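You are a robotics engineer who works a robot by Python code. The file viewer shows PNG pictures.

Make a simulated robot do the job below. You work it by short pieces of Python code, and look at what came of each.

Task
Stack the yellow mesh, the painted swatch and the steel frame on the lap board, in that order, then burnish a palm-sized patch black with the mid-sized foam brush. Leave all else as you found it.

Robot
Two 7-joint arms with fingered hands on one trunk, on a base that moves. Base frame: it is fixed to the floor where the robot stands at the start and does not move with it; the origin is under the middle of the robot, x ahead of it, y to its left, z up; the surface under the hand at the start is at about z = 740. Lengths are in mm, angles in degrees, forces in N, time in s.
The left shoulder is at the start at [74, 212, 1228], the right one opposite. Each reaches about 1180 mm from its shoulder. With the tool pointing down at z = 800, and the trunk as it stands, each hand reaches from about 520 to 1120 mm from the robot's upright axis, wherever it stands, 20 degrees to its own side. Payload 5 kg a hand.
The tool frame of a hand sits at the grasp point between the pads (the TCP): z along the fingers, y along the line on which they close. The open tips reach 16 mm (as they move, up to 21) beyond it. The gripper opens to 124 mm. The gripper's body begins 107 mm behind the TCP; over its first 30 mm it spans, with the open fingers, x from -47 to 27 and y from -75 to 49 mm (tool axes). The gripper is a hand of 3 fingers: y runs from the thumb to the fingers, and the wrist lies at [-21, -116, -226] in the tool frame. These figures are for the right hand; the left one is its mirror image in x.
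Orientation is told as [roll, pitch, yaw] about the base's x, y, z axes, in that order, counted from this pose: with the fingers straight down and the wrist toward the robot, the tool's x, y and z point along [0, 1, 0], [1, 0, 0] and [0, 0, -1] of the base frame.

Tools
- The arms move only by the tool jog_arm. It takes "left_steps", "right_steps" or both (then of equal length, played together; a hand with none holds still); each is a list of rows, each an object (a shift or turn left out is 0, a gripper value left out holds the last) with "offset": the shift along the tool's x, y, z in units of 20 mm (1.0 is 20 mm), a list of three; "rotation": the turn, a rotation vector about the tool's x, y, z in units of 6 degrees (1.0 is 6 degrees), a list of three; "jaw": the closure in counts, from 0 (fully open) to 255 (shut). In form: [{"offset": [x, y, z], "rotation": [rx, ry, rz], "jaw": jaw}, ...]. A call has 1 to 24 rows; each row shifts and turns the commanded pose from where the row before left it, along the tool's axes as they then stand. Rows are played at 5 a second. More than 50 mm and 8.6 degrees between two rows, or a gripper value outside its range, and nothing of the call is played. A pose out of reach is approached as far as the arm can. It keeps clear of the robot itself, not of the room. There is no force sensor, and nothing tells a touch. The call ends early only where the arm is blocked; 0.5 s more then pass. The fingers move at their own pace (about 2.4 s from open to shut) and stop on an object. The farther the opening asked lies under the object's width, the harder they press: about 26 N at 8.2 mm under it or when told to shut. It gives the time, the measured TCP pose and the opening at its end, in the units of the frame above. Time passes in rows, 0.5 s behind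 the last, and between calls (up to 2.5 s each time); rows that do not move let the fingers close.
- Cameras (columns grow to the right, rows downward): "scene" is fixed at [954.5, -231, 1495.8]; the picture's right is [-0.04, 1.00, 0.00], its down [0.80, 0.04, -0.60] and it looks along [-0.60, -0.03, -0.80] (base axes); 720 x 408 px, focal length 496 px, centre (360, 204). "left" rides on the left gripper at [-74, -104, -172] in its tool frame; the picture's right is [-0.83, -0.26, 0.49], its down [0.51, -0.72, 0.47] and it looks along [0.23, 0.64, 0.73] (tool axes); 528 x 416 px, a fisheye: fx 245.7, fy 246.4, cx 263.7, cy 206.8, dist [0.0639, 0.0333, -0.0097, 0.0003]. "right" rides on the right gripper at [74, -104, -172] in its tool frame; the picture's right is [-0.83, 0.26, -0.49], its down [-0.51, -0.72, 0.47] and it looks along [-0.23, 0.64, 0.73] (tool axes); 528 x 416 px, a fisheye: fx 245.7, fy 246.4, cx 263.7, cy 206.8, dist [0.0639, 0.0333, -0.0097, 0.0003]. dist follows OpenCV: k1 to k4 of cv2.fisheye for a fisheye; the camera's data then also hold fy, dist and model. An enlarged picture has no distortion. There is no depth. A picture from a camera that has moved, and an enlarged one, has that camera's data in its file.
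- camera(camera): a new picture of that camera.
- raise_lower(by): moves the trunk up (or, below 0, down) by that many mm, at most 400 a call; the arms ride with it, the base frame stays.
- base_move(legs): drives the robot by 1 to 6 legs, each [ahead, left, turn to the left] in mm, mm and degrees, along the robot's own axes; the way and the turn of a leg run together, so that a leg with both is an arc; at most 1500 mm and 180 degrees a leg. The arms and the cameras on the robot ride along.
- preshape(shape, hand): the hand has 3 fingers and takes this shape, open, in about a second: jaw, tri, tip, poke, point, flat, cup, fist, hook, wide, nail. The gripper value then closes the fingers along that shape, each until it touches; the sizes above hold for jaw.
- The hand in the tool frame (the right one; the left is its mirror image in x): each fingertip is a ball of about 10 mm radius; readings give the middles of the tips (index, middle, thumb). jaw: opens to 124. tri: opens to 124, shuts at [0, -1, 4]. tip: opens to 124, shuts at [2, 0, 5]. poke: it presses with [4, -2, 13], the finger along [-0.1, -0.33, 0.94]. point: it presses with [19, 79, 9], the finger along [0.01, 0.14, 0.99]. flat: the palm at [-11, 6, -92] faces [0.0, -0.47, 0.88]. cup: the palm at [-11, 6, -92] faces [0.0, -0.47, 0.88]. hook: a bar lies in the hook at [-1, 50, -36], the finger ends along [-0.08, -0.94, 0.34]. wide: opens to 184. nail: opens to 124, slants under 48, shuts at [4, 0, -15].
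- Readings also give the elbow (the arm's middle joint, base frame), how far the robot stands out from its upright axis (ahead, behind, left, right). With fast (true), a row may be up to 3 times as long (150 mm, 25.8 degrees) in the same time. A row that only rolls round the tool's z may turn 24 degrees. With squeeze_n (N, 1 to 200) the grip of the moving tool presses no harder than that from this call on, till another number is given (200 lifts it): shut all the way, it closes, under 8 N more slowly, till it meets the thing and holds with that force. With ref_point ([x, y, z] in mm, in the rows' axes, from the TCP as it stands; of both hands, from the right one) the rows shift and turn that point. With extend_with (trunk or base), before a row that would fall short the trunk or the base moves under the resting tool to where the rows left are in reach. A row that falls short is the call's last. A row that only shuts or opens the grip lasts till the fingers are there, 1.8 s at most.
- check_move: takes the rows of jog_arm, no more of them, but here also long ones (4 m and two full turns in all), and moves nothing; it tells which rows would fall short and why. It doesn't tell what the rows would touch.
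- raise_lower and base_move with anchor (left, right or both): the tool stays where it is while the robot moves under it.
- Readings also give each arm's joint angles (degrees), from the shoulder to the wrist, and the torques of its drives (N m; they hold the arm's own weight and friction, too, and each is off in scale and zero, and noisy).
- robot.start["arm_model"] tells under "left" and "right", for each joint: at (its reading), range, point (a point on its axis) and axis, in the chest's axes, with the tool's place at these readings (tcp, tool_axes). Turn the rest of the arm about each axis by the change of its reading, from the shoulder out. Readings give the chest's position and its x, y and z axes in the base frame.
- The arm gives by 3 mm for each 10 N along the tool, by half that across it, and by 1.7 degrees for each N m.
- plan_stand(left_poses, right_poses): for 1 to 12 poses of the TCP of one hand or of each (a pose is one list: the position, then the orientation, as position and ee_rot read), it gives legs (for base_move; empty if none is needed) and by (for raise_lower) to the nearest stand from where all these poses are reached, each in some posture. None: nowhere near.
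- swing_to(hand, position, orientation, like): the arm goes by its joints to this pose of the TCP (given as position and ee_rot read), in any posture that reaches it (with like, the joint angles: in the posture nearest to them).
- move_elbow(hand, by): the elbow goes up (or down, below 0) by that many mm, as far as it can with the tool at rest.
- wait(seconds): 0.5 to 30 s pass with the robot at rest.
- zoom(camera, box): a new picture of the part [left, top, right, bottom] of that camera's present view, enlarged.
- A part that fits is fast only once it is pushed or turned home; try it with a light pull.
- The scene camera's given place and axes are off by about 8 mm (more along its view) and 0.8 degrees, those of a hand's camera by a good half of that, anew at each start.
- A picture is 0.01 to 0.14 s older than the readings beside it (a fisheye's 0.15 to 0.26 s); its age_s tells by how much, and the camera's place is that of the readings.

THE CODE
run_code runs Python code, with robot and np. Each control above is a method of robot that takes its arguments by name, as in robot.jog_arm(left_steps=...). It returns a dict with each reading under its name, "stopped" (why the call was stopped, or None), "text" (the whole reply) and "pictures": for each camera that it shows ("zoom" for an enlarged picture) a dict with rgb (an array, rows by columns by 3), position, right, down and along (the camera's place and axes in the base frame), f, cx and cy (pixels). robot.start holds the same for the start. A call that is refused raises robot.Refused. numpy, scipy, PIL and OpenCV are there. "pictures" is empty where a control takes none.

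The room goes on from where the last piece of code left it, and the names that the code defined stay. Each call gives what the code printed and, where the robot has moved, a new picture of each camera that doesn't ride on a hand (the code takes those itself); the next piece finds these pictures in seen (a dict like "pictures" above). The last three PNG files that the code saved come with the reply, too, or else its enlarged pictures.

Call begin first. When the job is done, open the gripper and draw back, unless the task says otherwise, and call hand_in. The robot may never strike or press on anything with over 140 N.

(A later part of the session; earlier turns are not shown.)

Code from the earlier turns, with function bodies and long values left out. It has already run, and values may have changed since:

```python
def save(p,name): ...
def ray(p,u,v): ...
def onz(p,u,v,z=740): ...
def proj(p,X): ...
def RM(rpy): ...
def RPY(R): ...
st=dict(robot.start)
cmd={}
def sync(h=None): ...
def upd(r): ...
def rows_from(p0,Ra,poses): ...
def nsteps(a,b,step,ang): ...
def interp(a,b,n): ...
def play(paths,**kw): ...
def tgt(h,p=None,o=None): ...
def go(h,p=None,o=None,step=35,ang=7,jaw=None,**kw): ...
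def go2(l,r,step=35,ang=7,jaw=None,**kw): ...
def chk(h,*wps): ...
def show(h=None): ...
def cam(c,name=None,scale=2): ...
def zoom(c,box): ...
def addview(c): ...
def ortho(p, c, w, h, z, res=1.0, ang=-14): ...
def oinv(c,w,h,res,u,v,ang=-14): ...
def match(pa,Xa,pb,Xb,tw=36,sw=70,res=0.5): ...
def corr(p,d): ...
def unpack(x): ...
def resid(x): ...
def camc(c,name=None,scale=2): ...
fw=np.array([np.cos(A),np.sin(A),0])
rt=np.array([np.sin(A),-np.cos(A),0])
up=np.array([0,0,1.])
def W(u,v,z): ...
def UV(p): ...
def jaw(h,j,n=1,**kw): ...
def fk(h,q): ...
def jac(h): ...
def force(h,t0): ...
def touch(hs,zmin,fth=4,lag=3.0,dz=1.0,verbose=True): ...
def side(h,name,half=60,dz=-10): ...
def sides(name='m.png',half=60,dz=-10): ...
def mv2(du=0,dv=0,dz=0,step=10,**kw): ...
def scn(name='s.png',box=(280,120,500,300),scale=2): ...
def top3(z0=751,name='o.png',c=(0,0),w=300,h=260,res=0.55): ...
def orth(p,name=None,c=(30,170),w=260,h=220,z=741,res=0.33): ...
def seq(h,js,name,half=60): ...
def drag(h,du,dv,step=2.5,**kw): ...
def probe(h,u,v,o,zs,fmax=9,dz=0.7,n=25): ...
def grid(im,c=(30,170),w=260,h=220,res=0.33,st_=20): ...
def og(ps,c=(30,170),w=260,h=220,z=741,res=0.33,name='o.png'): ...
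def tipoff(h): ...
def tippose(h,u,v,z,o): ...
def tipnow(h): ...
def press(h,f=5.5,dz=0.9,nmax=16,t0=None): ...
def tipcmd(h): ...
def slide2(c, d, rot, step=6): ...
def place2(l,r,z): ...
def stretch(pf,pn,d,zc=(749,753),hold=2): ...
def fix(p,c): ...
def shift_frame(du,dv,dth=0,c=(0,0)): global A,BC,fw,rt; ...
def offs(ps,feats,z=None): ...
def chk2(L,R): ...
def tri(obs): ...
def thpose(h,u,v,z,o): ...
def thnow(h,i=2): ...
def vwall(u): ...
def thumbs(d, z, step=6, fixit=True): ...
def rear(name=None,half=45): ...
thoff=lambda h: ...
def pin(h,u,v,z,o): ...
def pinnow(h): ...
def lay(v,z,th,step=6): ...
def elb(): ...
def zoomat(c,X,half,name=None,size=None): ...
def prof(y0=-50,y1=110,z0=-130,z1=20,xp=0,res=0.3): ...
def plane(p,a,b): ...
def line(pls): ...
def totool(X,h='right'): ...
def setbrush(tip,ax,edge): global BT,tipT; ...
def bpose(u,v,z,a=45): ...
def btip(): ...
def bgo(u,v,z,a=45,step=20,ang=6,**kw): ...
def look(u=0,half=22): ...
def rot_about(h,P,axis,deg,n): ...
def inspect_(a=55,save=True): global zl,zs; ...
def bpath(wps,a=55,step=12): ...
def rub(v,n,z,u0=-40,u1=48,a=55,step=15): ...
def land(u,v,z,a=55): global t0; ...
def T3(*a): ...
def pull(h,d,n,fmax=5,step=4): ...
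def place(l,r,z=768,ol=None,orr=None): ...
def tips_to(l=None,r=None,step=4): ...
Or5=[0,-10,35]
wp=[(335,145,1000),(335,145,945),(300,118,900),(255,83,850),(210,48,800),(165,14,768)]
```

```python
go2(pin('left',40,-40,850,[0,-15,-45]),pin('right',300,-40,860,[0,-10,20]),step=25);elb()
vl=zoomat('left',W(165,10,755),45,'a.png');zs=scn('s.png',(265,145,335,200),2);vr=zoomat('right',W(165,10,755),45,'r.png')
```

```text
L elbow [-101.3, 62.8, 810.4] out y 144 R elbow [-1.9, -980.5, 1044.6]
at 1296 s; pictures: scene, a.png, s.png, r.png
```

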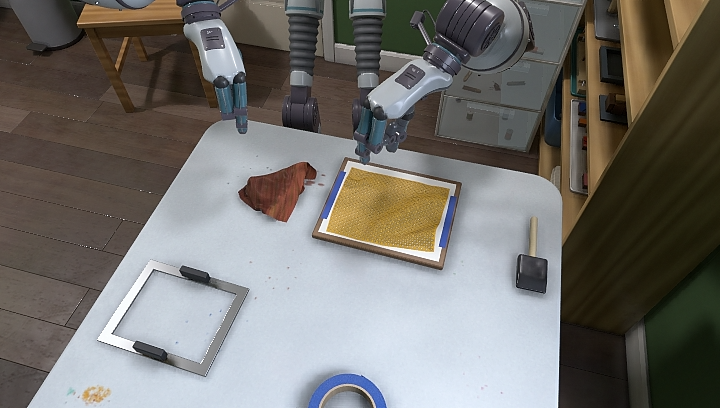

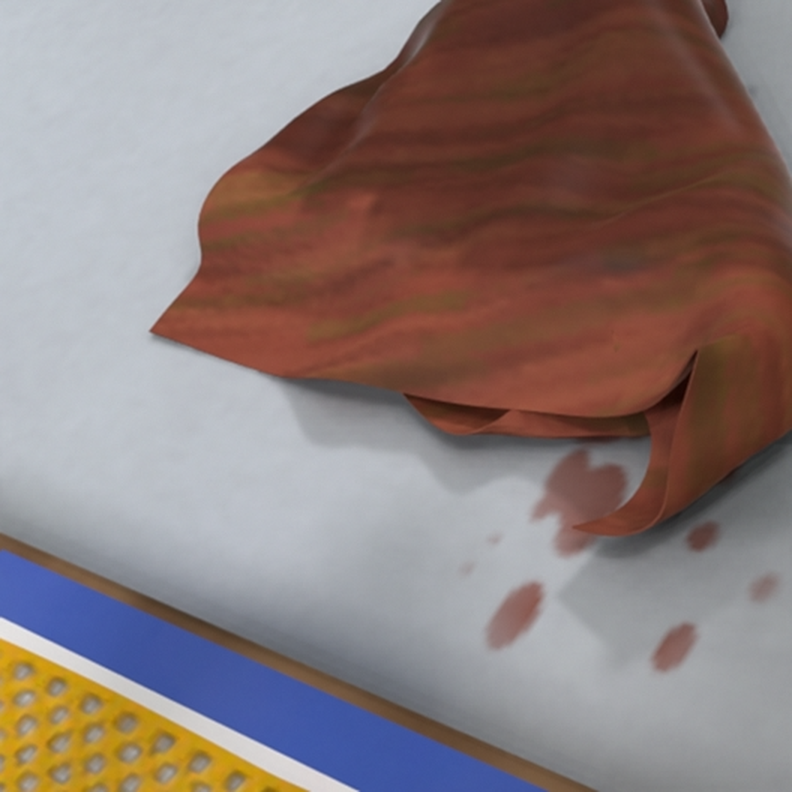

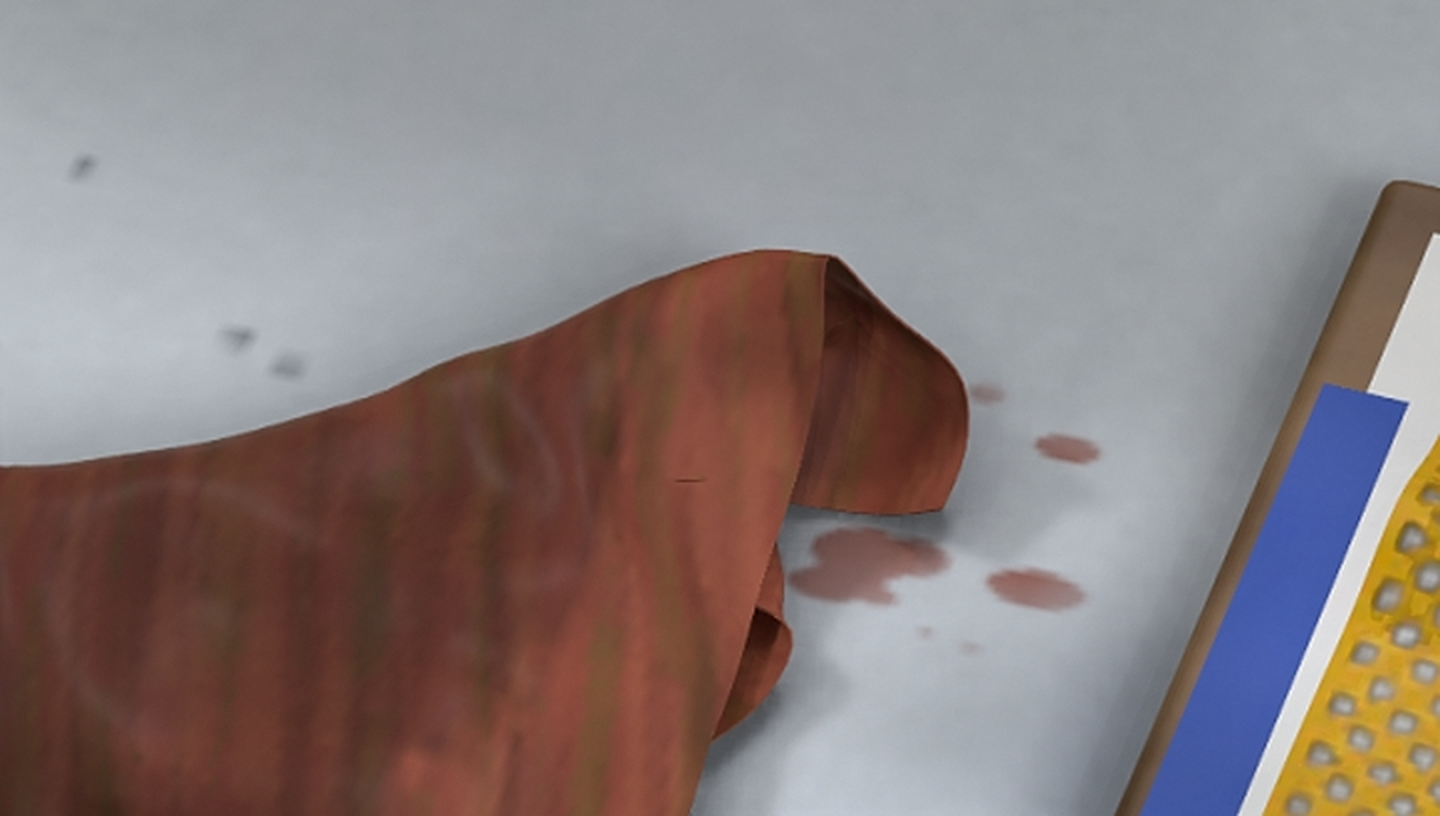

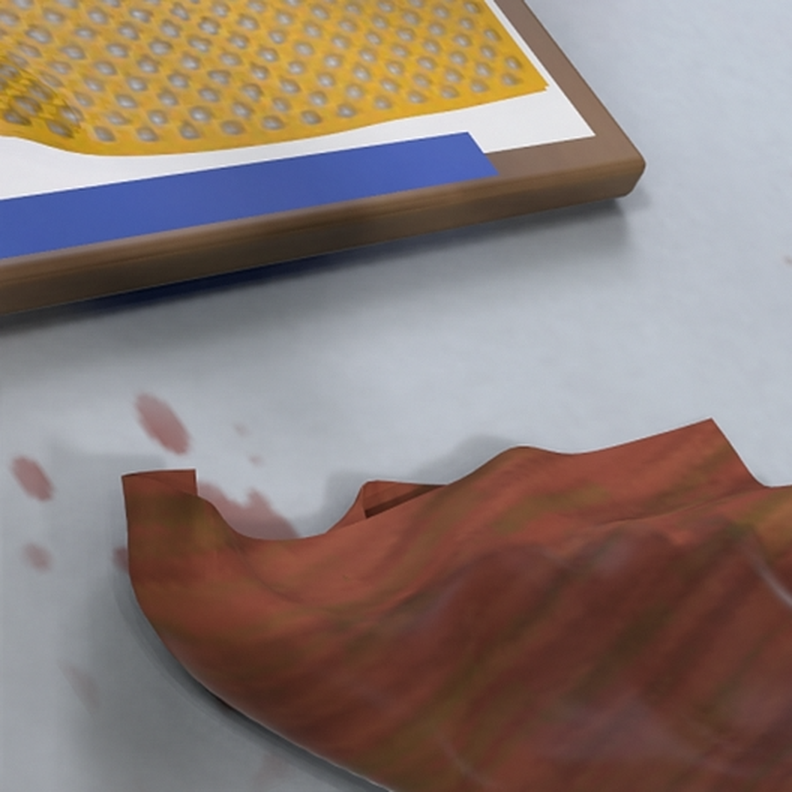

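```python
T3((zs,(830,258),2),(vl,(696,352),1.5));T3((zs,(965,385),2),(vl,(662,522),1.5),(vr,(124,475),1.5));T3((zs,(943,510),2),(vl,(574,527),1.5),(vr,(195,470),1.5))
T3((zs,(795,503),2),(vl,(650,465),1.5))
print('spot');T3((zs,(1066,448),2),(vl,(675,647),1.5),(vr,(32,478),1.5))
```

```text
[177.6 -45.7 770.5] [0.3, 0.3]
[161.2 -43.8 751.1] [1.7, 0.9, 2.2]
[159.5 -28.2 743.8] [1.7, 0.4, 2.0]
[178.4 -28.8 738.3] [1.5, 1.5]
spot
[149.4 -48.7 736.9] [1.5, 0.5, 1.7]
at 1296 s; pictures: none, as the robot has not moved
```

```python
Ol5=[0,-3,-22]
print(chk('left',pin('left',167,-43,820,Ol5),pin('left',167,-43,756,Ol5)))
go('right',*pin('right',370,-20,860,[0,-15,45]),step=25)
jaw('left',198,1)
go('left',*pin('left',167,-43,820,Ol5),step=25);go('left',*pin('left',167,-43,775,Ol5),step=12)
e=np.array([167,-43,775])-pinnow('left');print(e)
go('left',*pin('left',167+e[0],-43+e[1],757+e[2],Ol5),step=6);print(pinnow('left'),st['left_width']);elb()
vl=zoomat('left',W(168,-43,757),50,'a.png');vr=zoomat('right',W(168,-43,760),30,'r.png')
```

```text
every row is in reach
left fingertips at the last pose, as now bent (base frame): [[340.0, -366.0, 759.0], [307.0, -340.0, 819.0], [278.0, -341.0, 758.0]]
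[ 2.   0.6 -0.4]
[166.1 -42.8 757.6] 28.7
L elbow [-111.5, -60.0, 766.9] out y 20 R elbow [-88.2, -1039.6, 1150.3]
at 1303 s; pictures: scene, a.png, r.png
```

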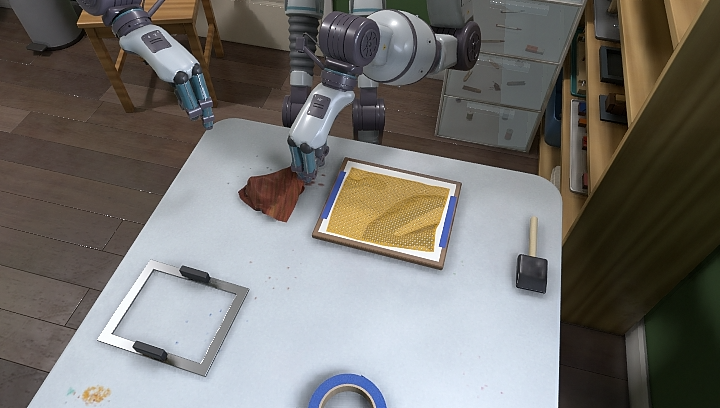

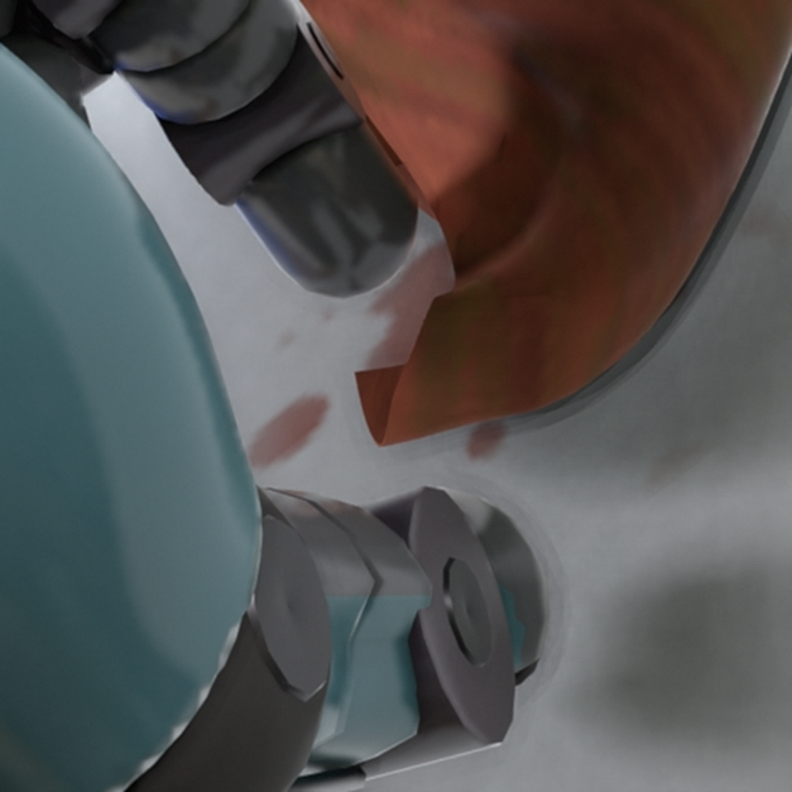

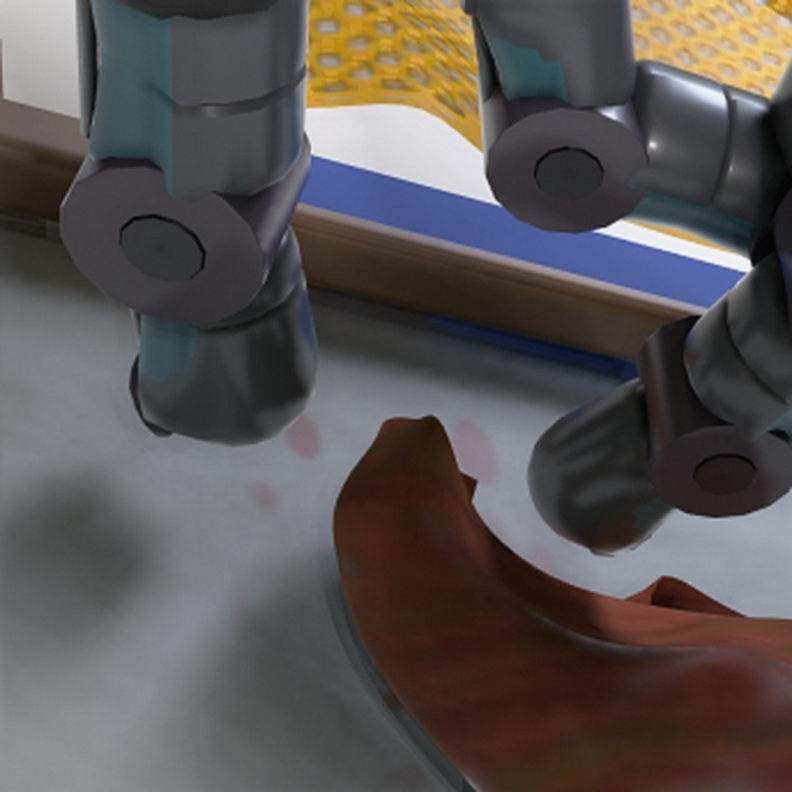

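```python
import inspect
s=scn('s.png')
a=zoomat('left',W(166,-43,750),60,'a.png')
b=zoomat('right',W(190,0,750),90,'b.png')
show()
```

```text
left pos [309.5, -356.3, 763.6] rot [-0.1, -2.7, -22.4] cmd [ 309.2 -359.3  762.6] [  0.  -3. -22.] w 28.7 
   q [34.0, 13.5, -28.9, 126.6, 7.6, -85.5, 13.3] elb [-111.5, -60.0, 766.9] tips [[-2.2, 23.6, 4.7], [11.5, -4.4, -56.3], [0.4, -24.7, 2.8]]
right pos [280.9, -563.0, 863.9] rot [-0.5, -15.3, 45.2] cmd [ 281.5 -560.9  865.8] [ -0. -15.  45.] w 32.3 
   q [73.6, 79.1, -70.2, 134.9, 47.0, -28.8, 24.8] elb [-88.2, -1039.6, 1150.3] tips [[0.6, 26.6, 4.7], [-13.8, -4.3, -57.3], [0.0, -27.3, 4.3]]
at 1303 s; pictures: s.png, a.png, b.png
```

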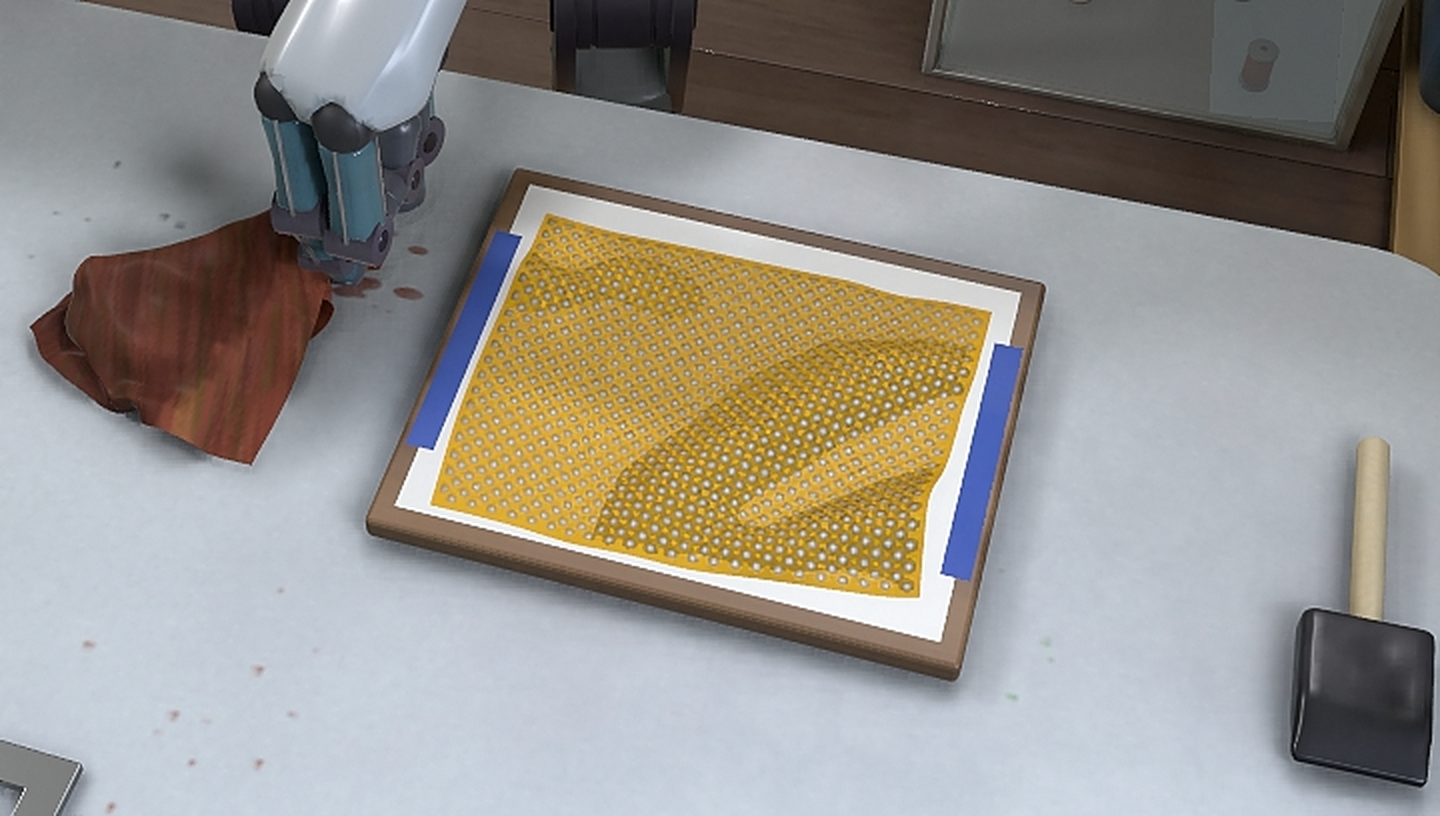

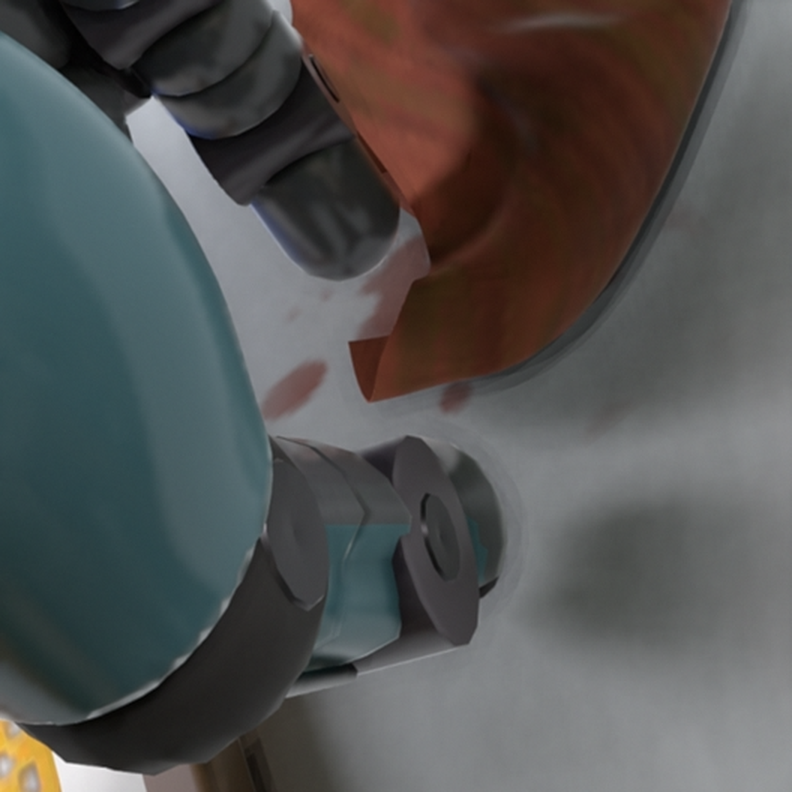

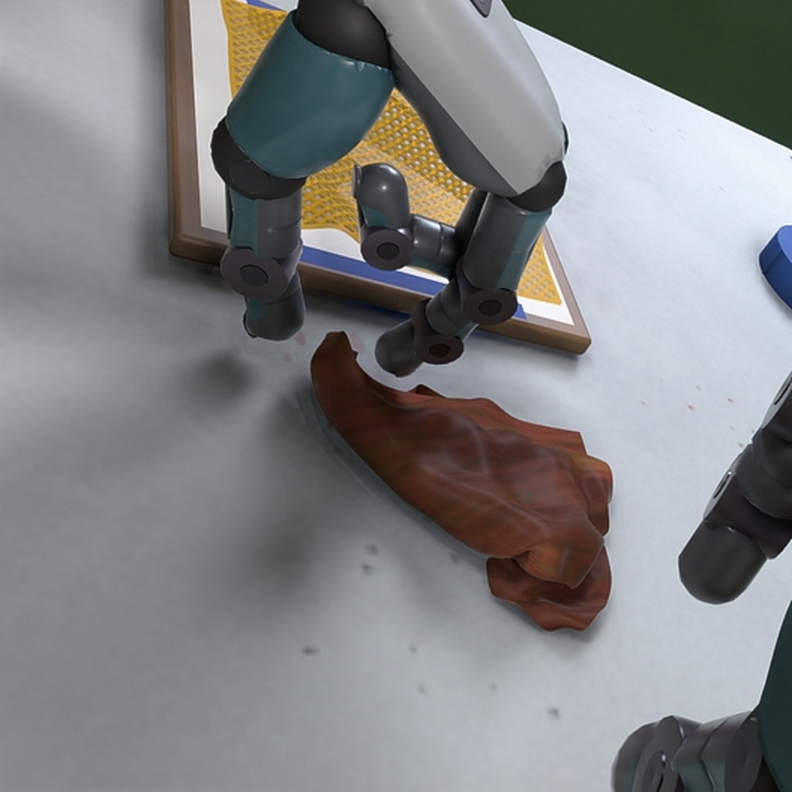

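```python
go('left',cmd['left'][0]+3*rt,step=3)
jaw('left',220,squeeze_n=13);print(st['left_width'])
jaw('left',238);print(st['left_width'])
a=zoomat('left',W(166,-43,750),60,'a.png')
jaw('left',255,2);print(st['left_width'],pinnow('left'))
b=zoomat('right',W(180,-30,750),50,'b.png')
c=zoomat('left',W(166,-43,750),60,'c.png')
```

```text
13.3
8.8
7.3 [167.8 -43.3 757.2]
at 1308 s; pictures: scene, a.png, b.png, c.png
```

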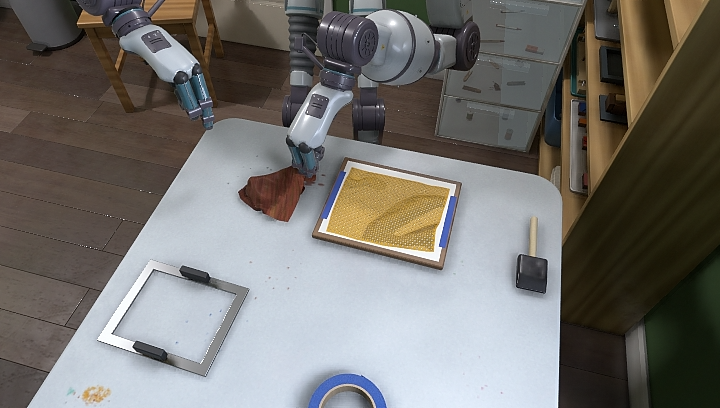

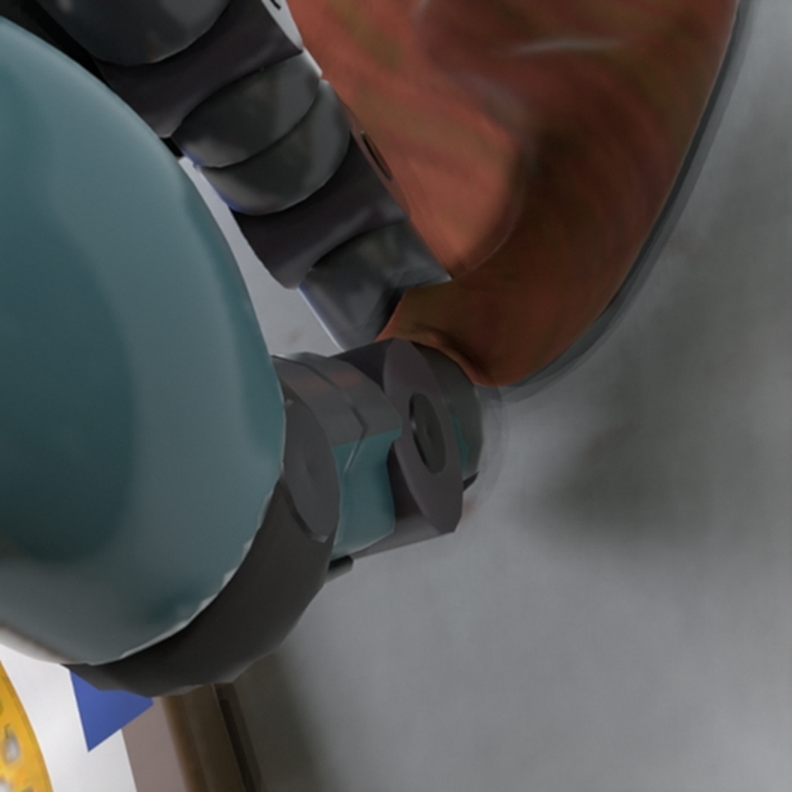

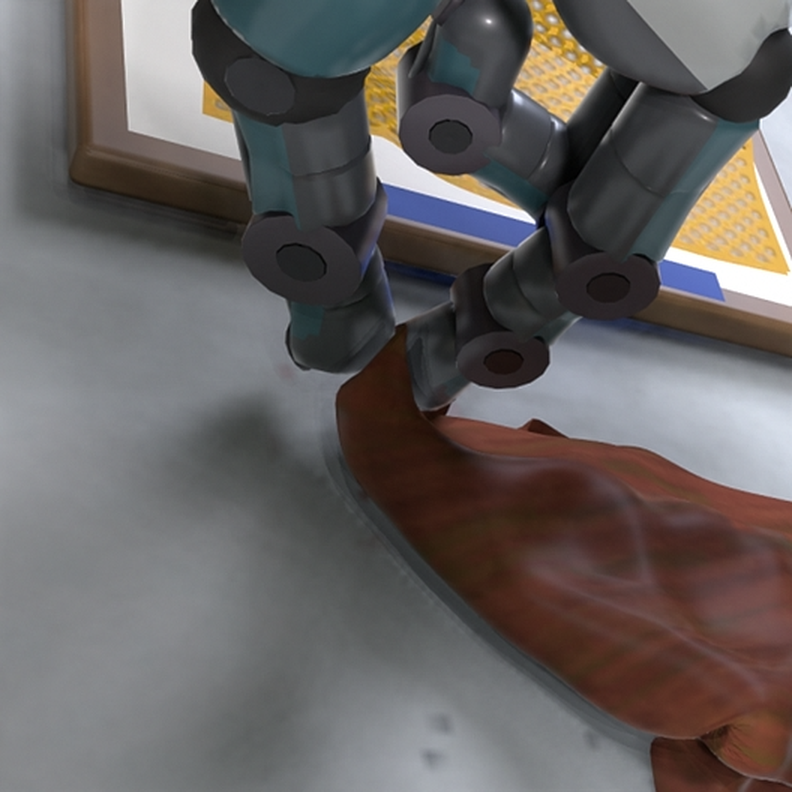

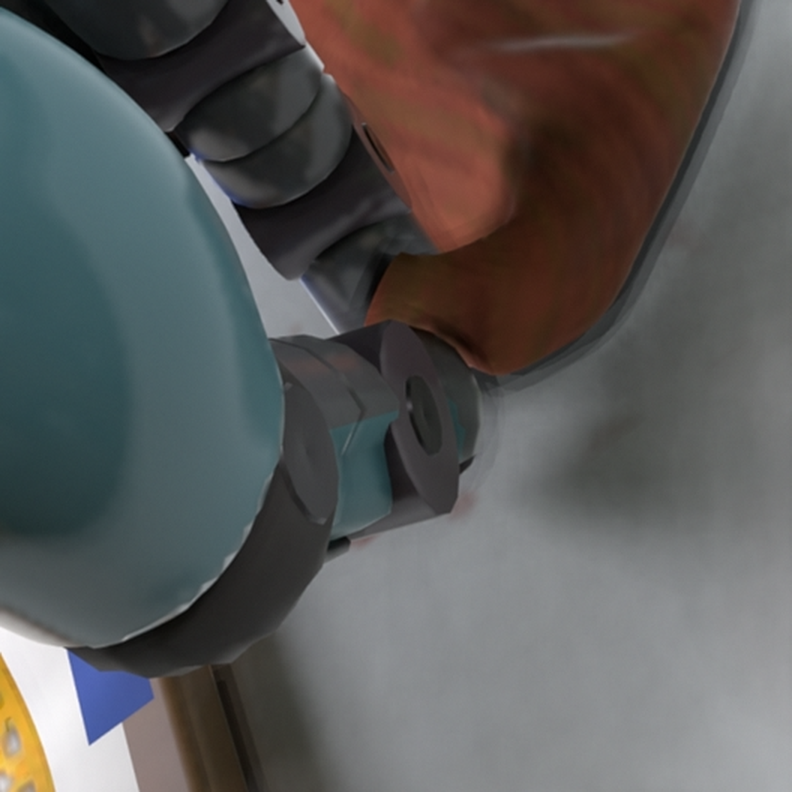

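```python
go('left',cmd['left'][0]+25*up+5*rt+5*fw,step=6);print(st['left_width'])
go('left',cmd['left'][0]+45*up+15*rt+15*fw,step=10);print(st['left_width'],pinnow('left'))
b=zoomat('right',W(200,0,790),90,'b.png');s=scn('s.png',(220,100,440,260));elb()
```

```text
7.4
7.4 [189.7 -23.1 827.2]
L elbow [-33.7, -72.7, 780.1] out y 8 R elbow [-88.2, -1039.6, 1150.3]
at 1312 s; pictures: scene, b.png, s.png
```

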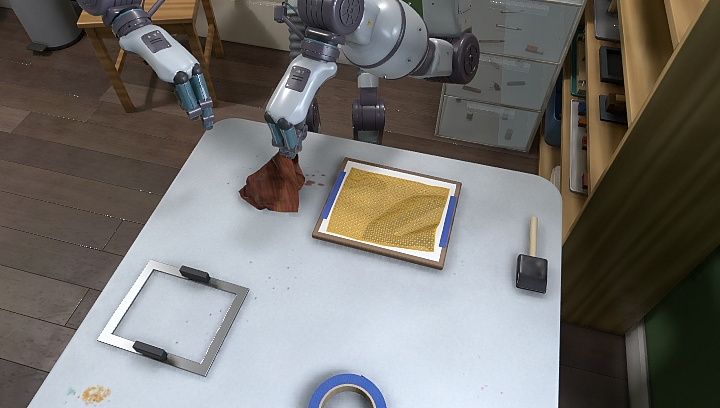

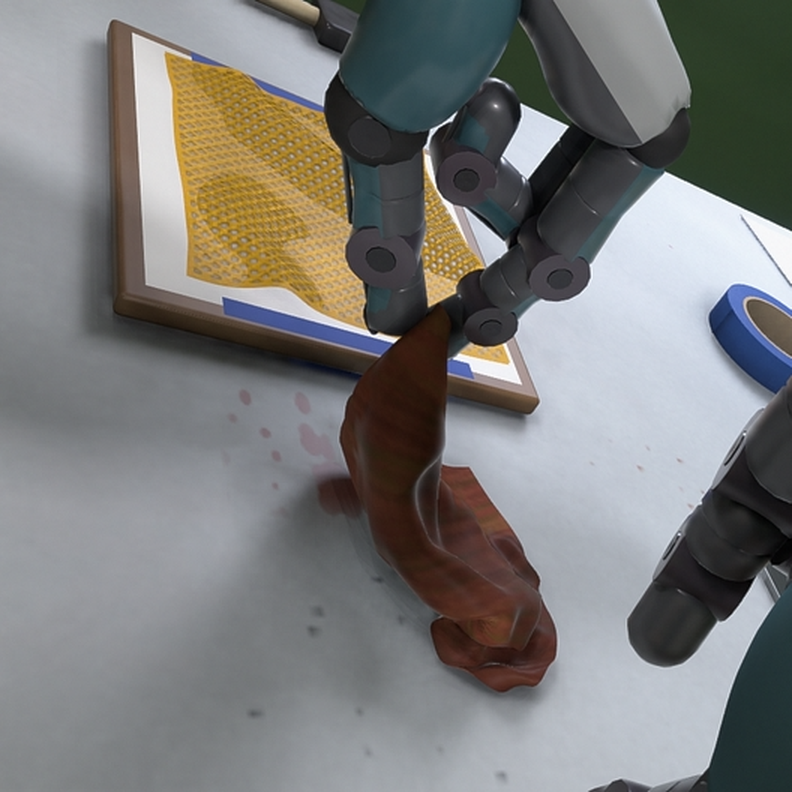

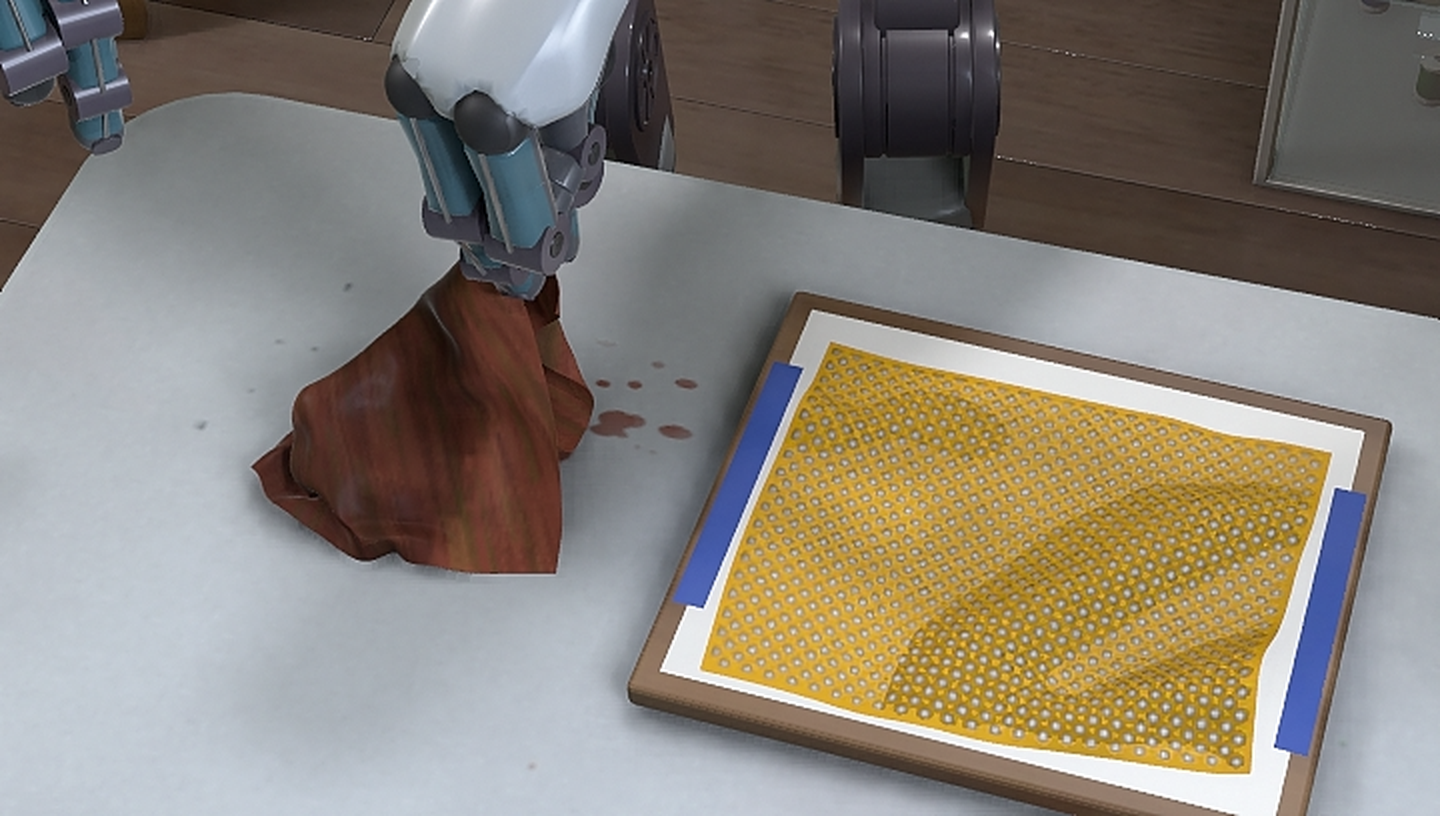

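```python
go('left',*pin('left',205,20,930,[0,-3,-22]),step=15);print(st['left_width'],pinnow('left'))
a=zoomat('right',W(200,20,830),110,'a.png')
go('left',*pin('left',205,30,1030,[0,-3,-22]),step=15);print(st['left_width'],pinnow('left'))
b=zoomat('right',W(200,30,900),140,'b.png');s=scn('s.png',(160,40,440,240));elb()
```

```text
7.4 [203.4  19.2 931.3]
7.4 [ 204.2   29.7 1030.1]
L elbow [183.8, -32.9, 945.2] out y 47 R elbow [-88.2, -1039.6, 1150.3]
at 1317 s; pictures: scene, a.png, b.png, s.png
```

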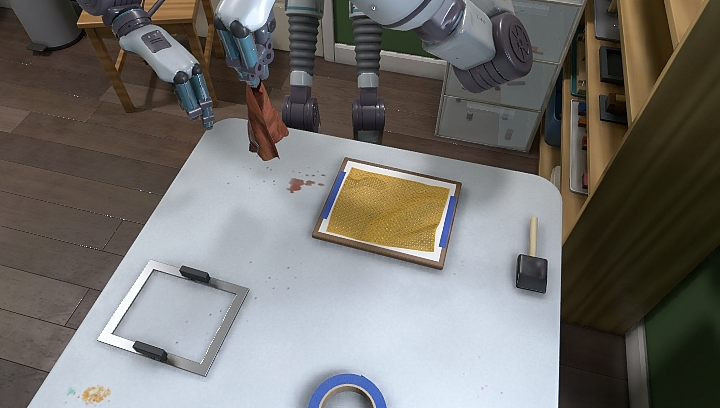

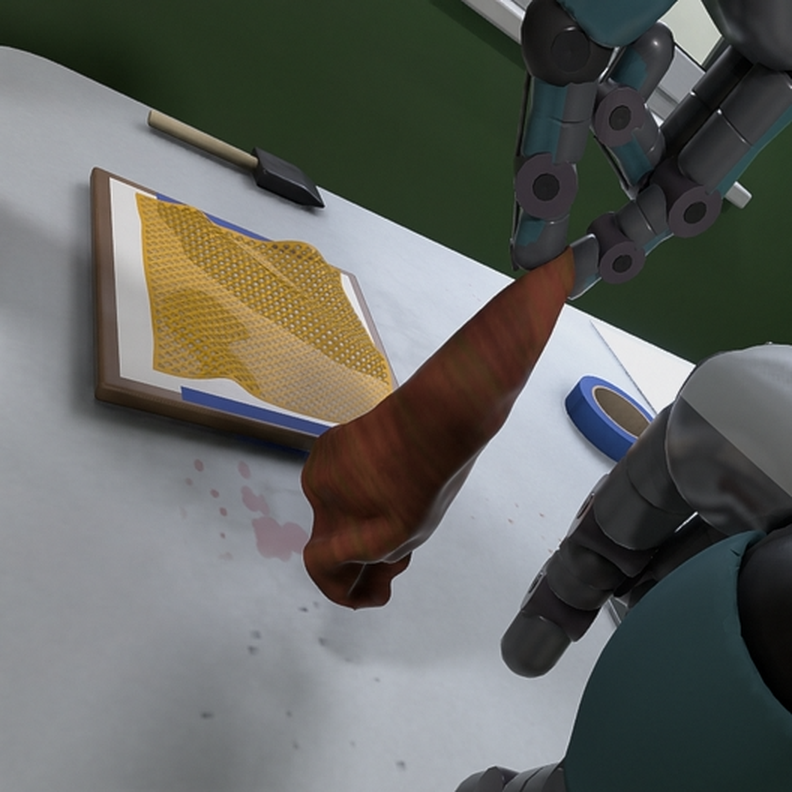

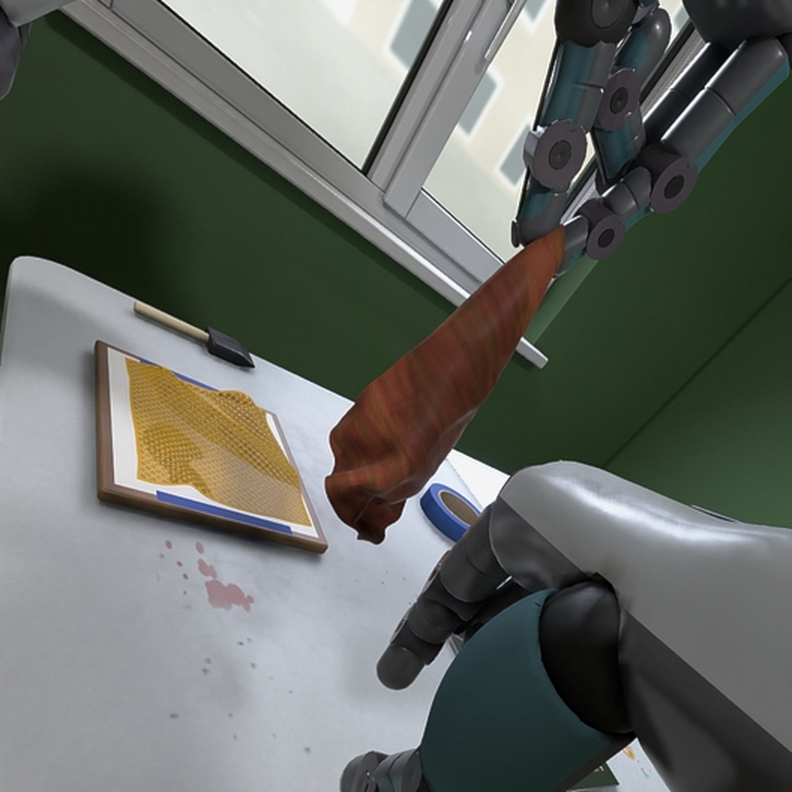

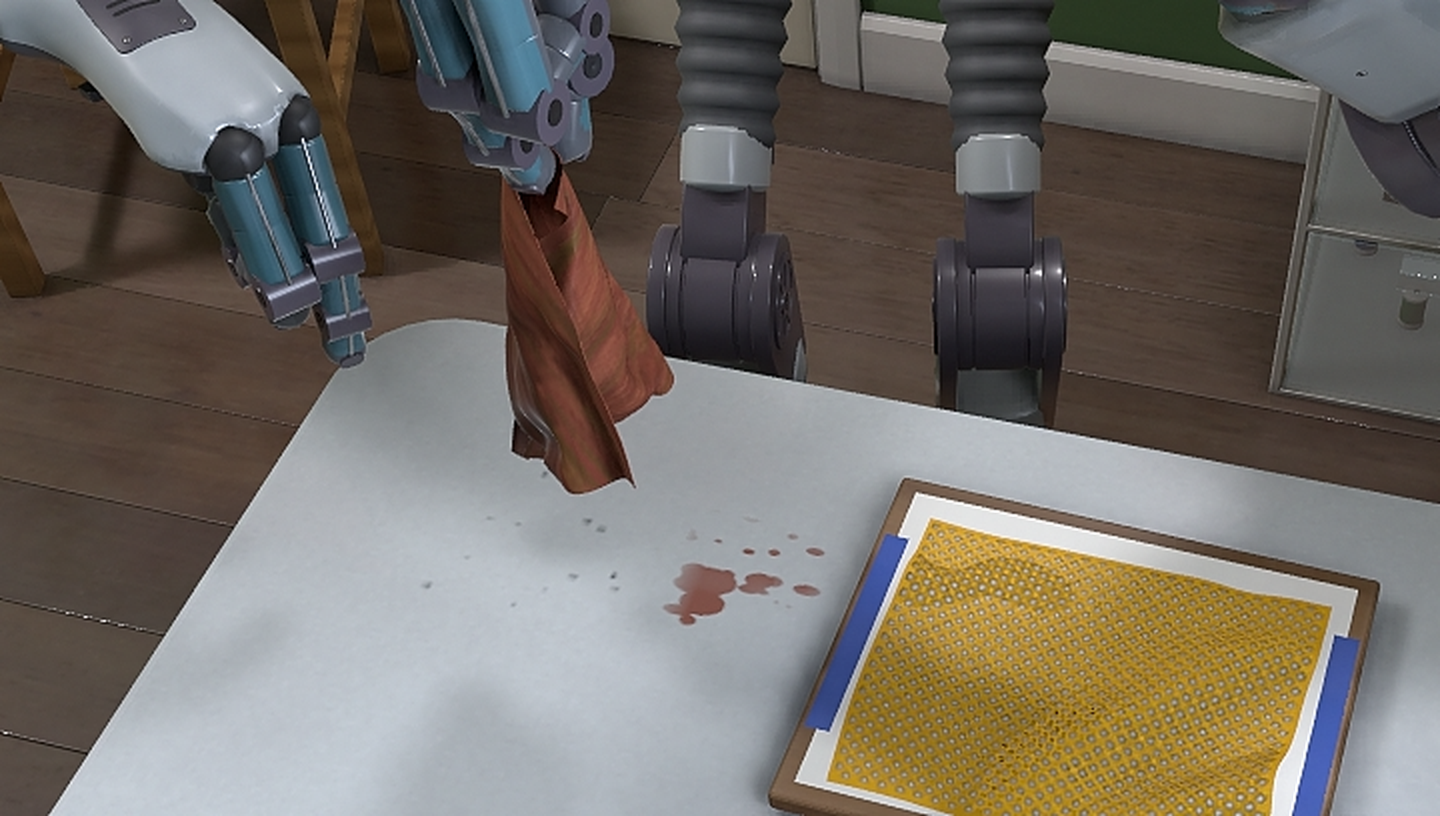

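```python
a=zoomat('left',W(200,40,900),70,'a.png')
b=zoomat('right',W(200,40,880),60,'b.png')
s=zoomat('scene',W(200,40,930),70,'s.png',2)
```

```text
at 1318 s; pictures: a.png, b.png, s.png
```

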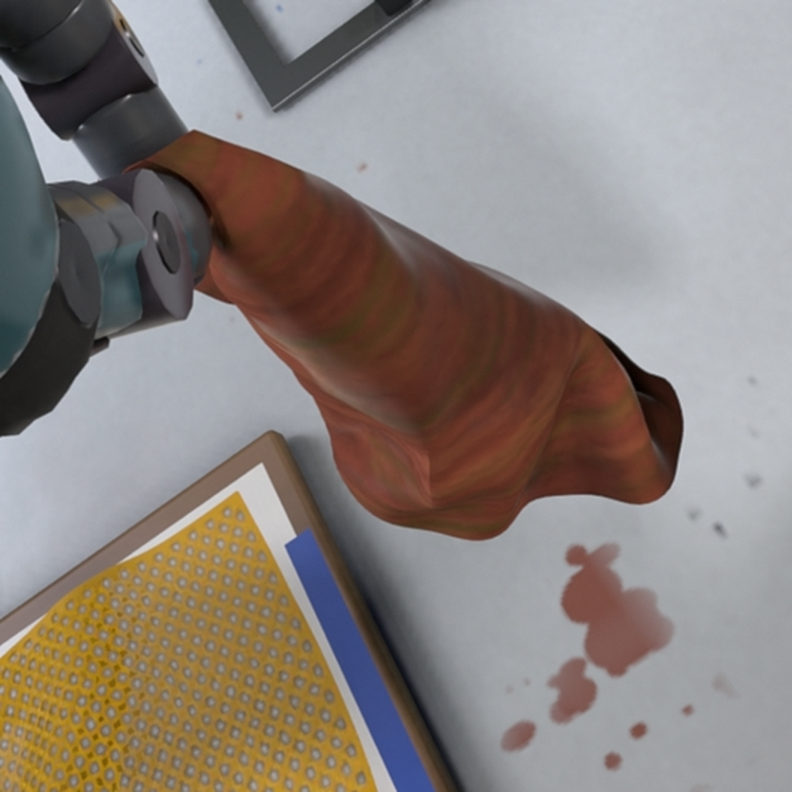

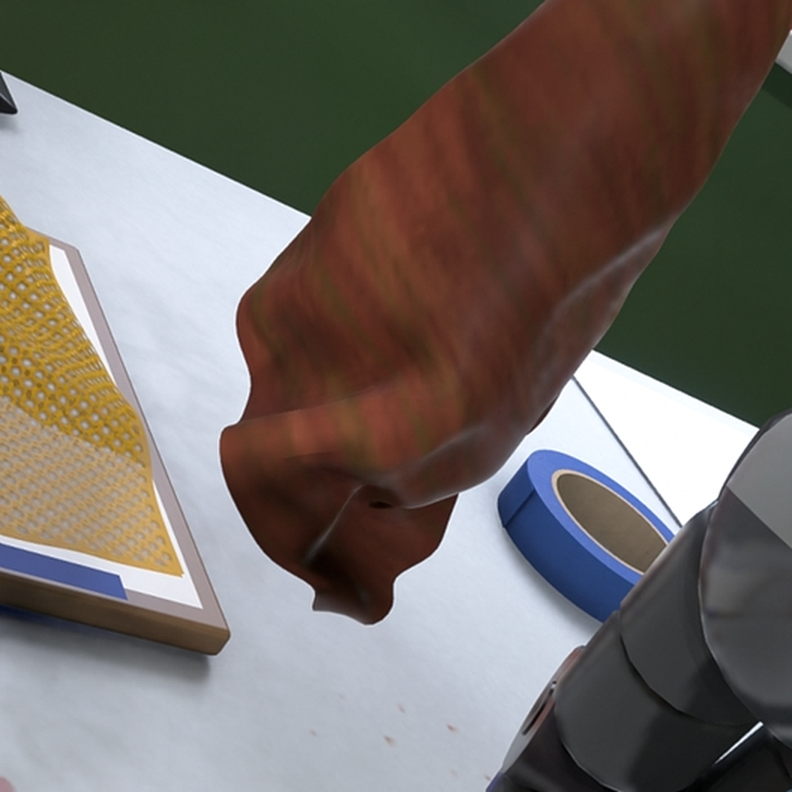

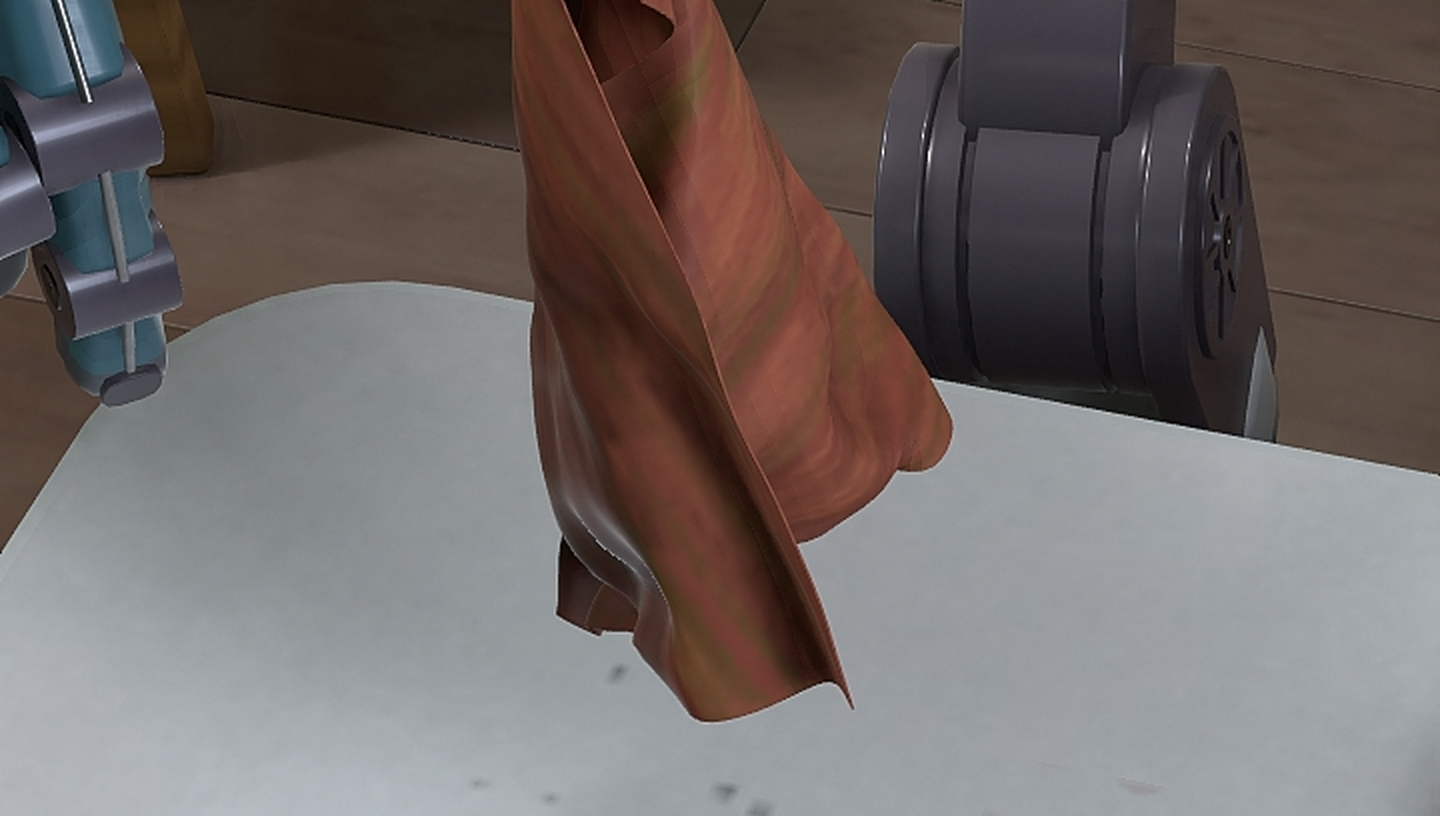

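```python
go('left',*pin('left',170,30,1060,[0,-3,-85]),step=10,ang=5);print(st['left_width'],pinnow('left'));elb()
a=zoomat('left',W(200,30,900),70,'a.png')
b=zoomat('right',W(200,30,920),80,'b.png')
s=zoomat('scene',W(200,30,950),80,'s.png',2)
```

```text
7.3 [ 168.5   29.8 1060.5]
L elbow [190.3, 22.6, 997.0] out y 108 R elbow [-88.2, -1039.6, 1150.3]
at 1322 s; pictures: scene, a.png, b.png, s.png
```

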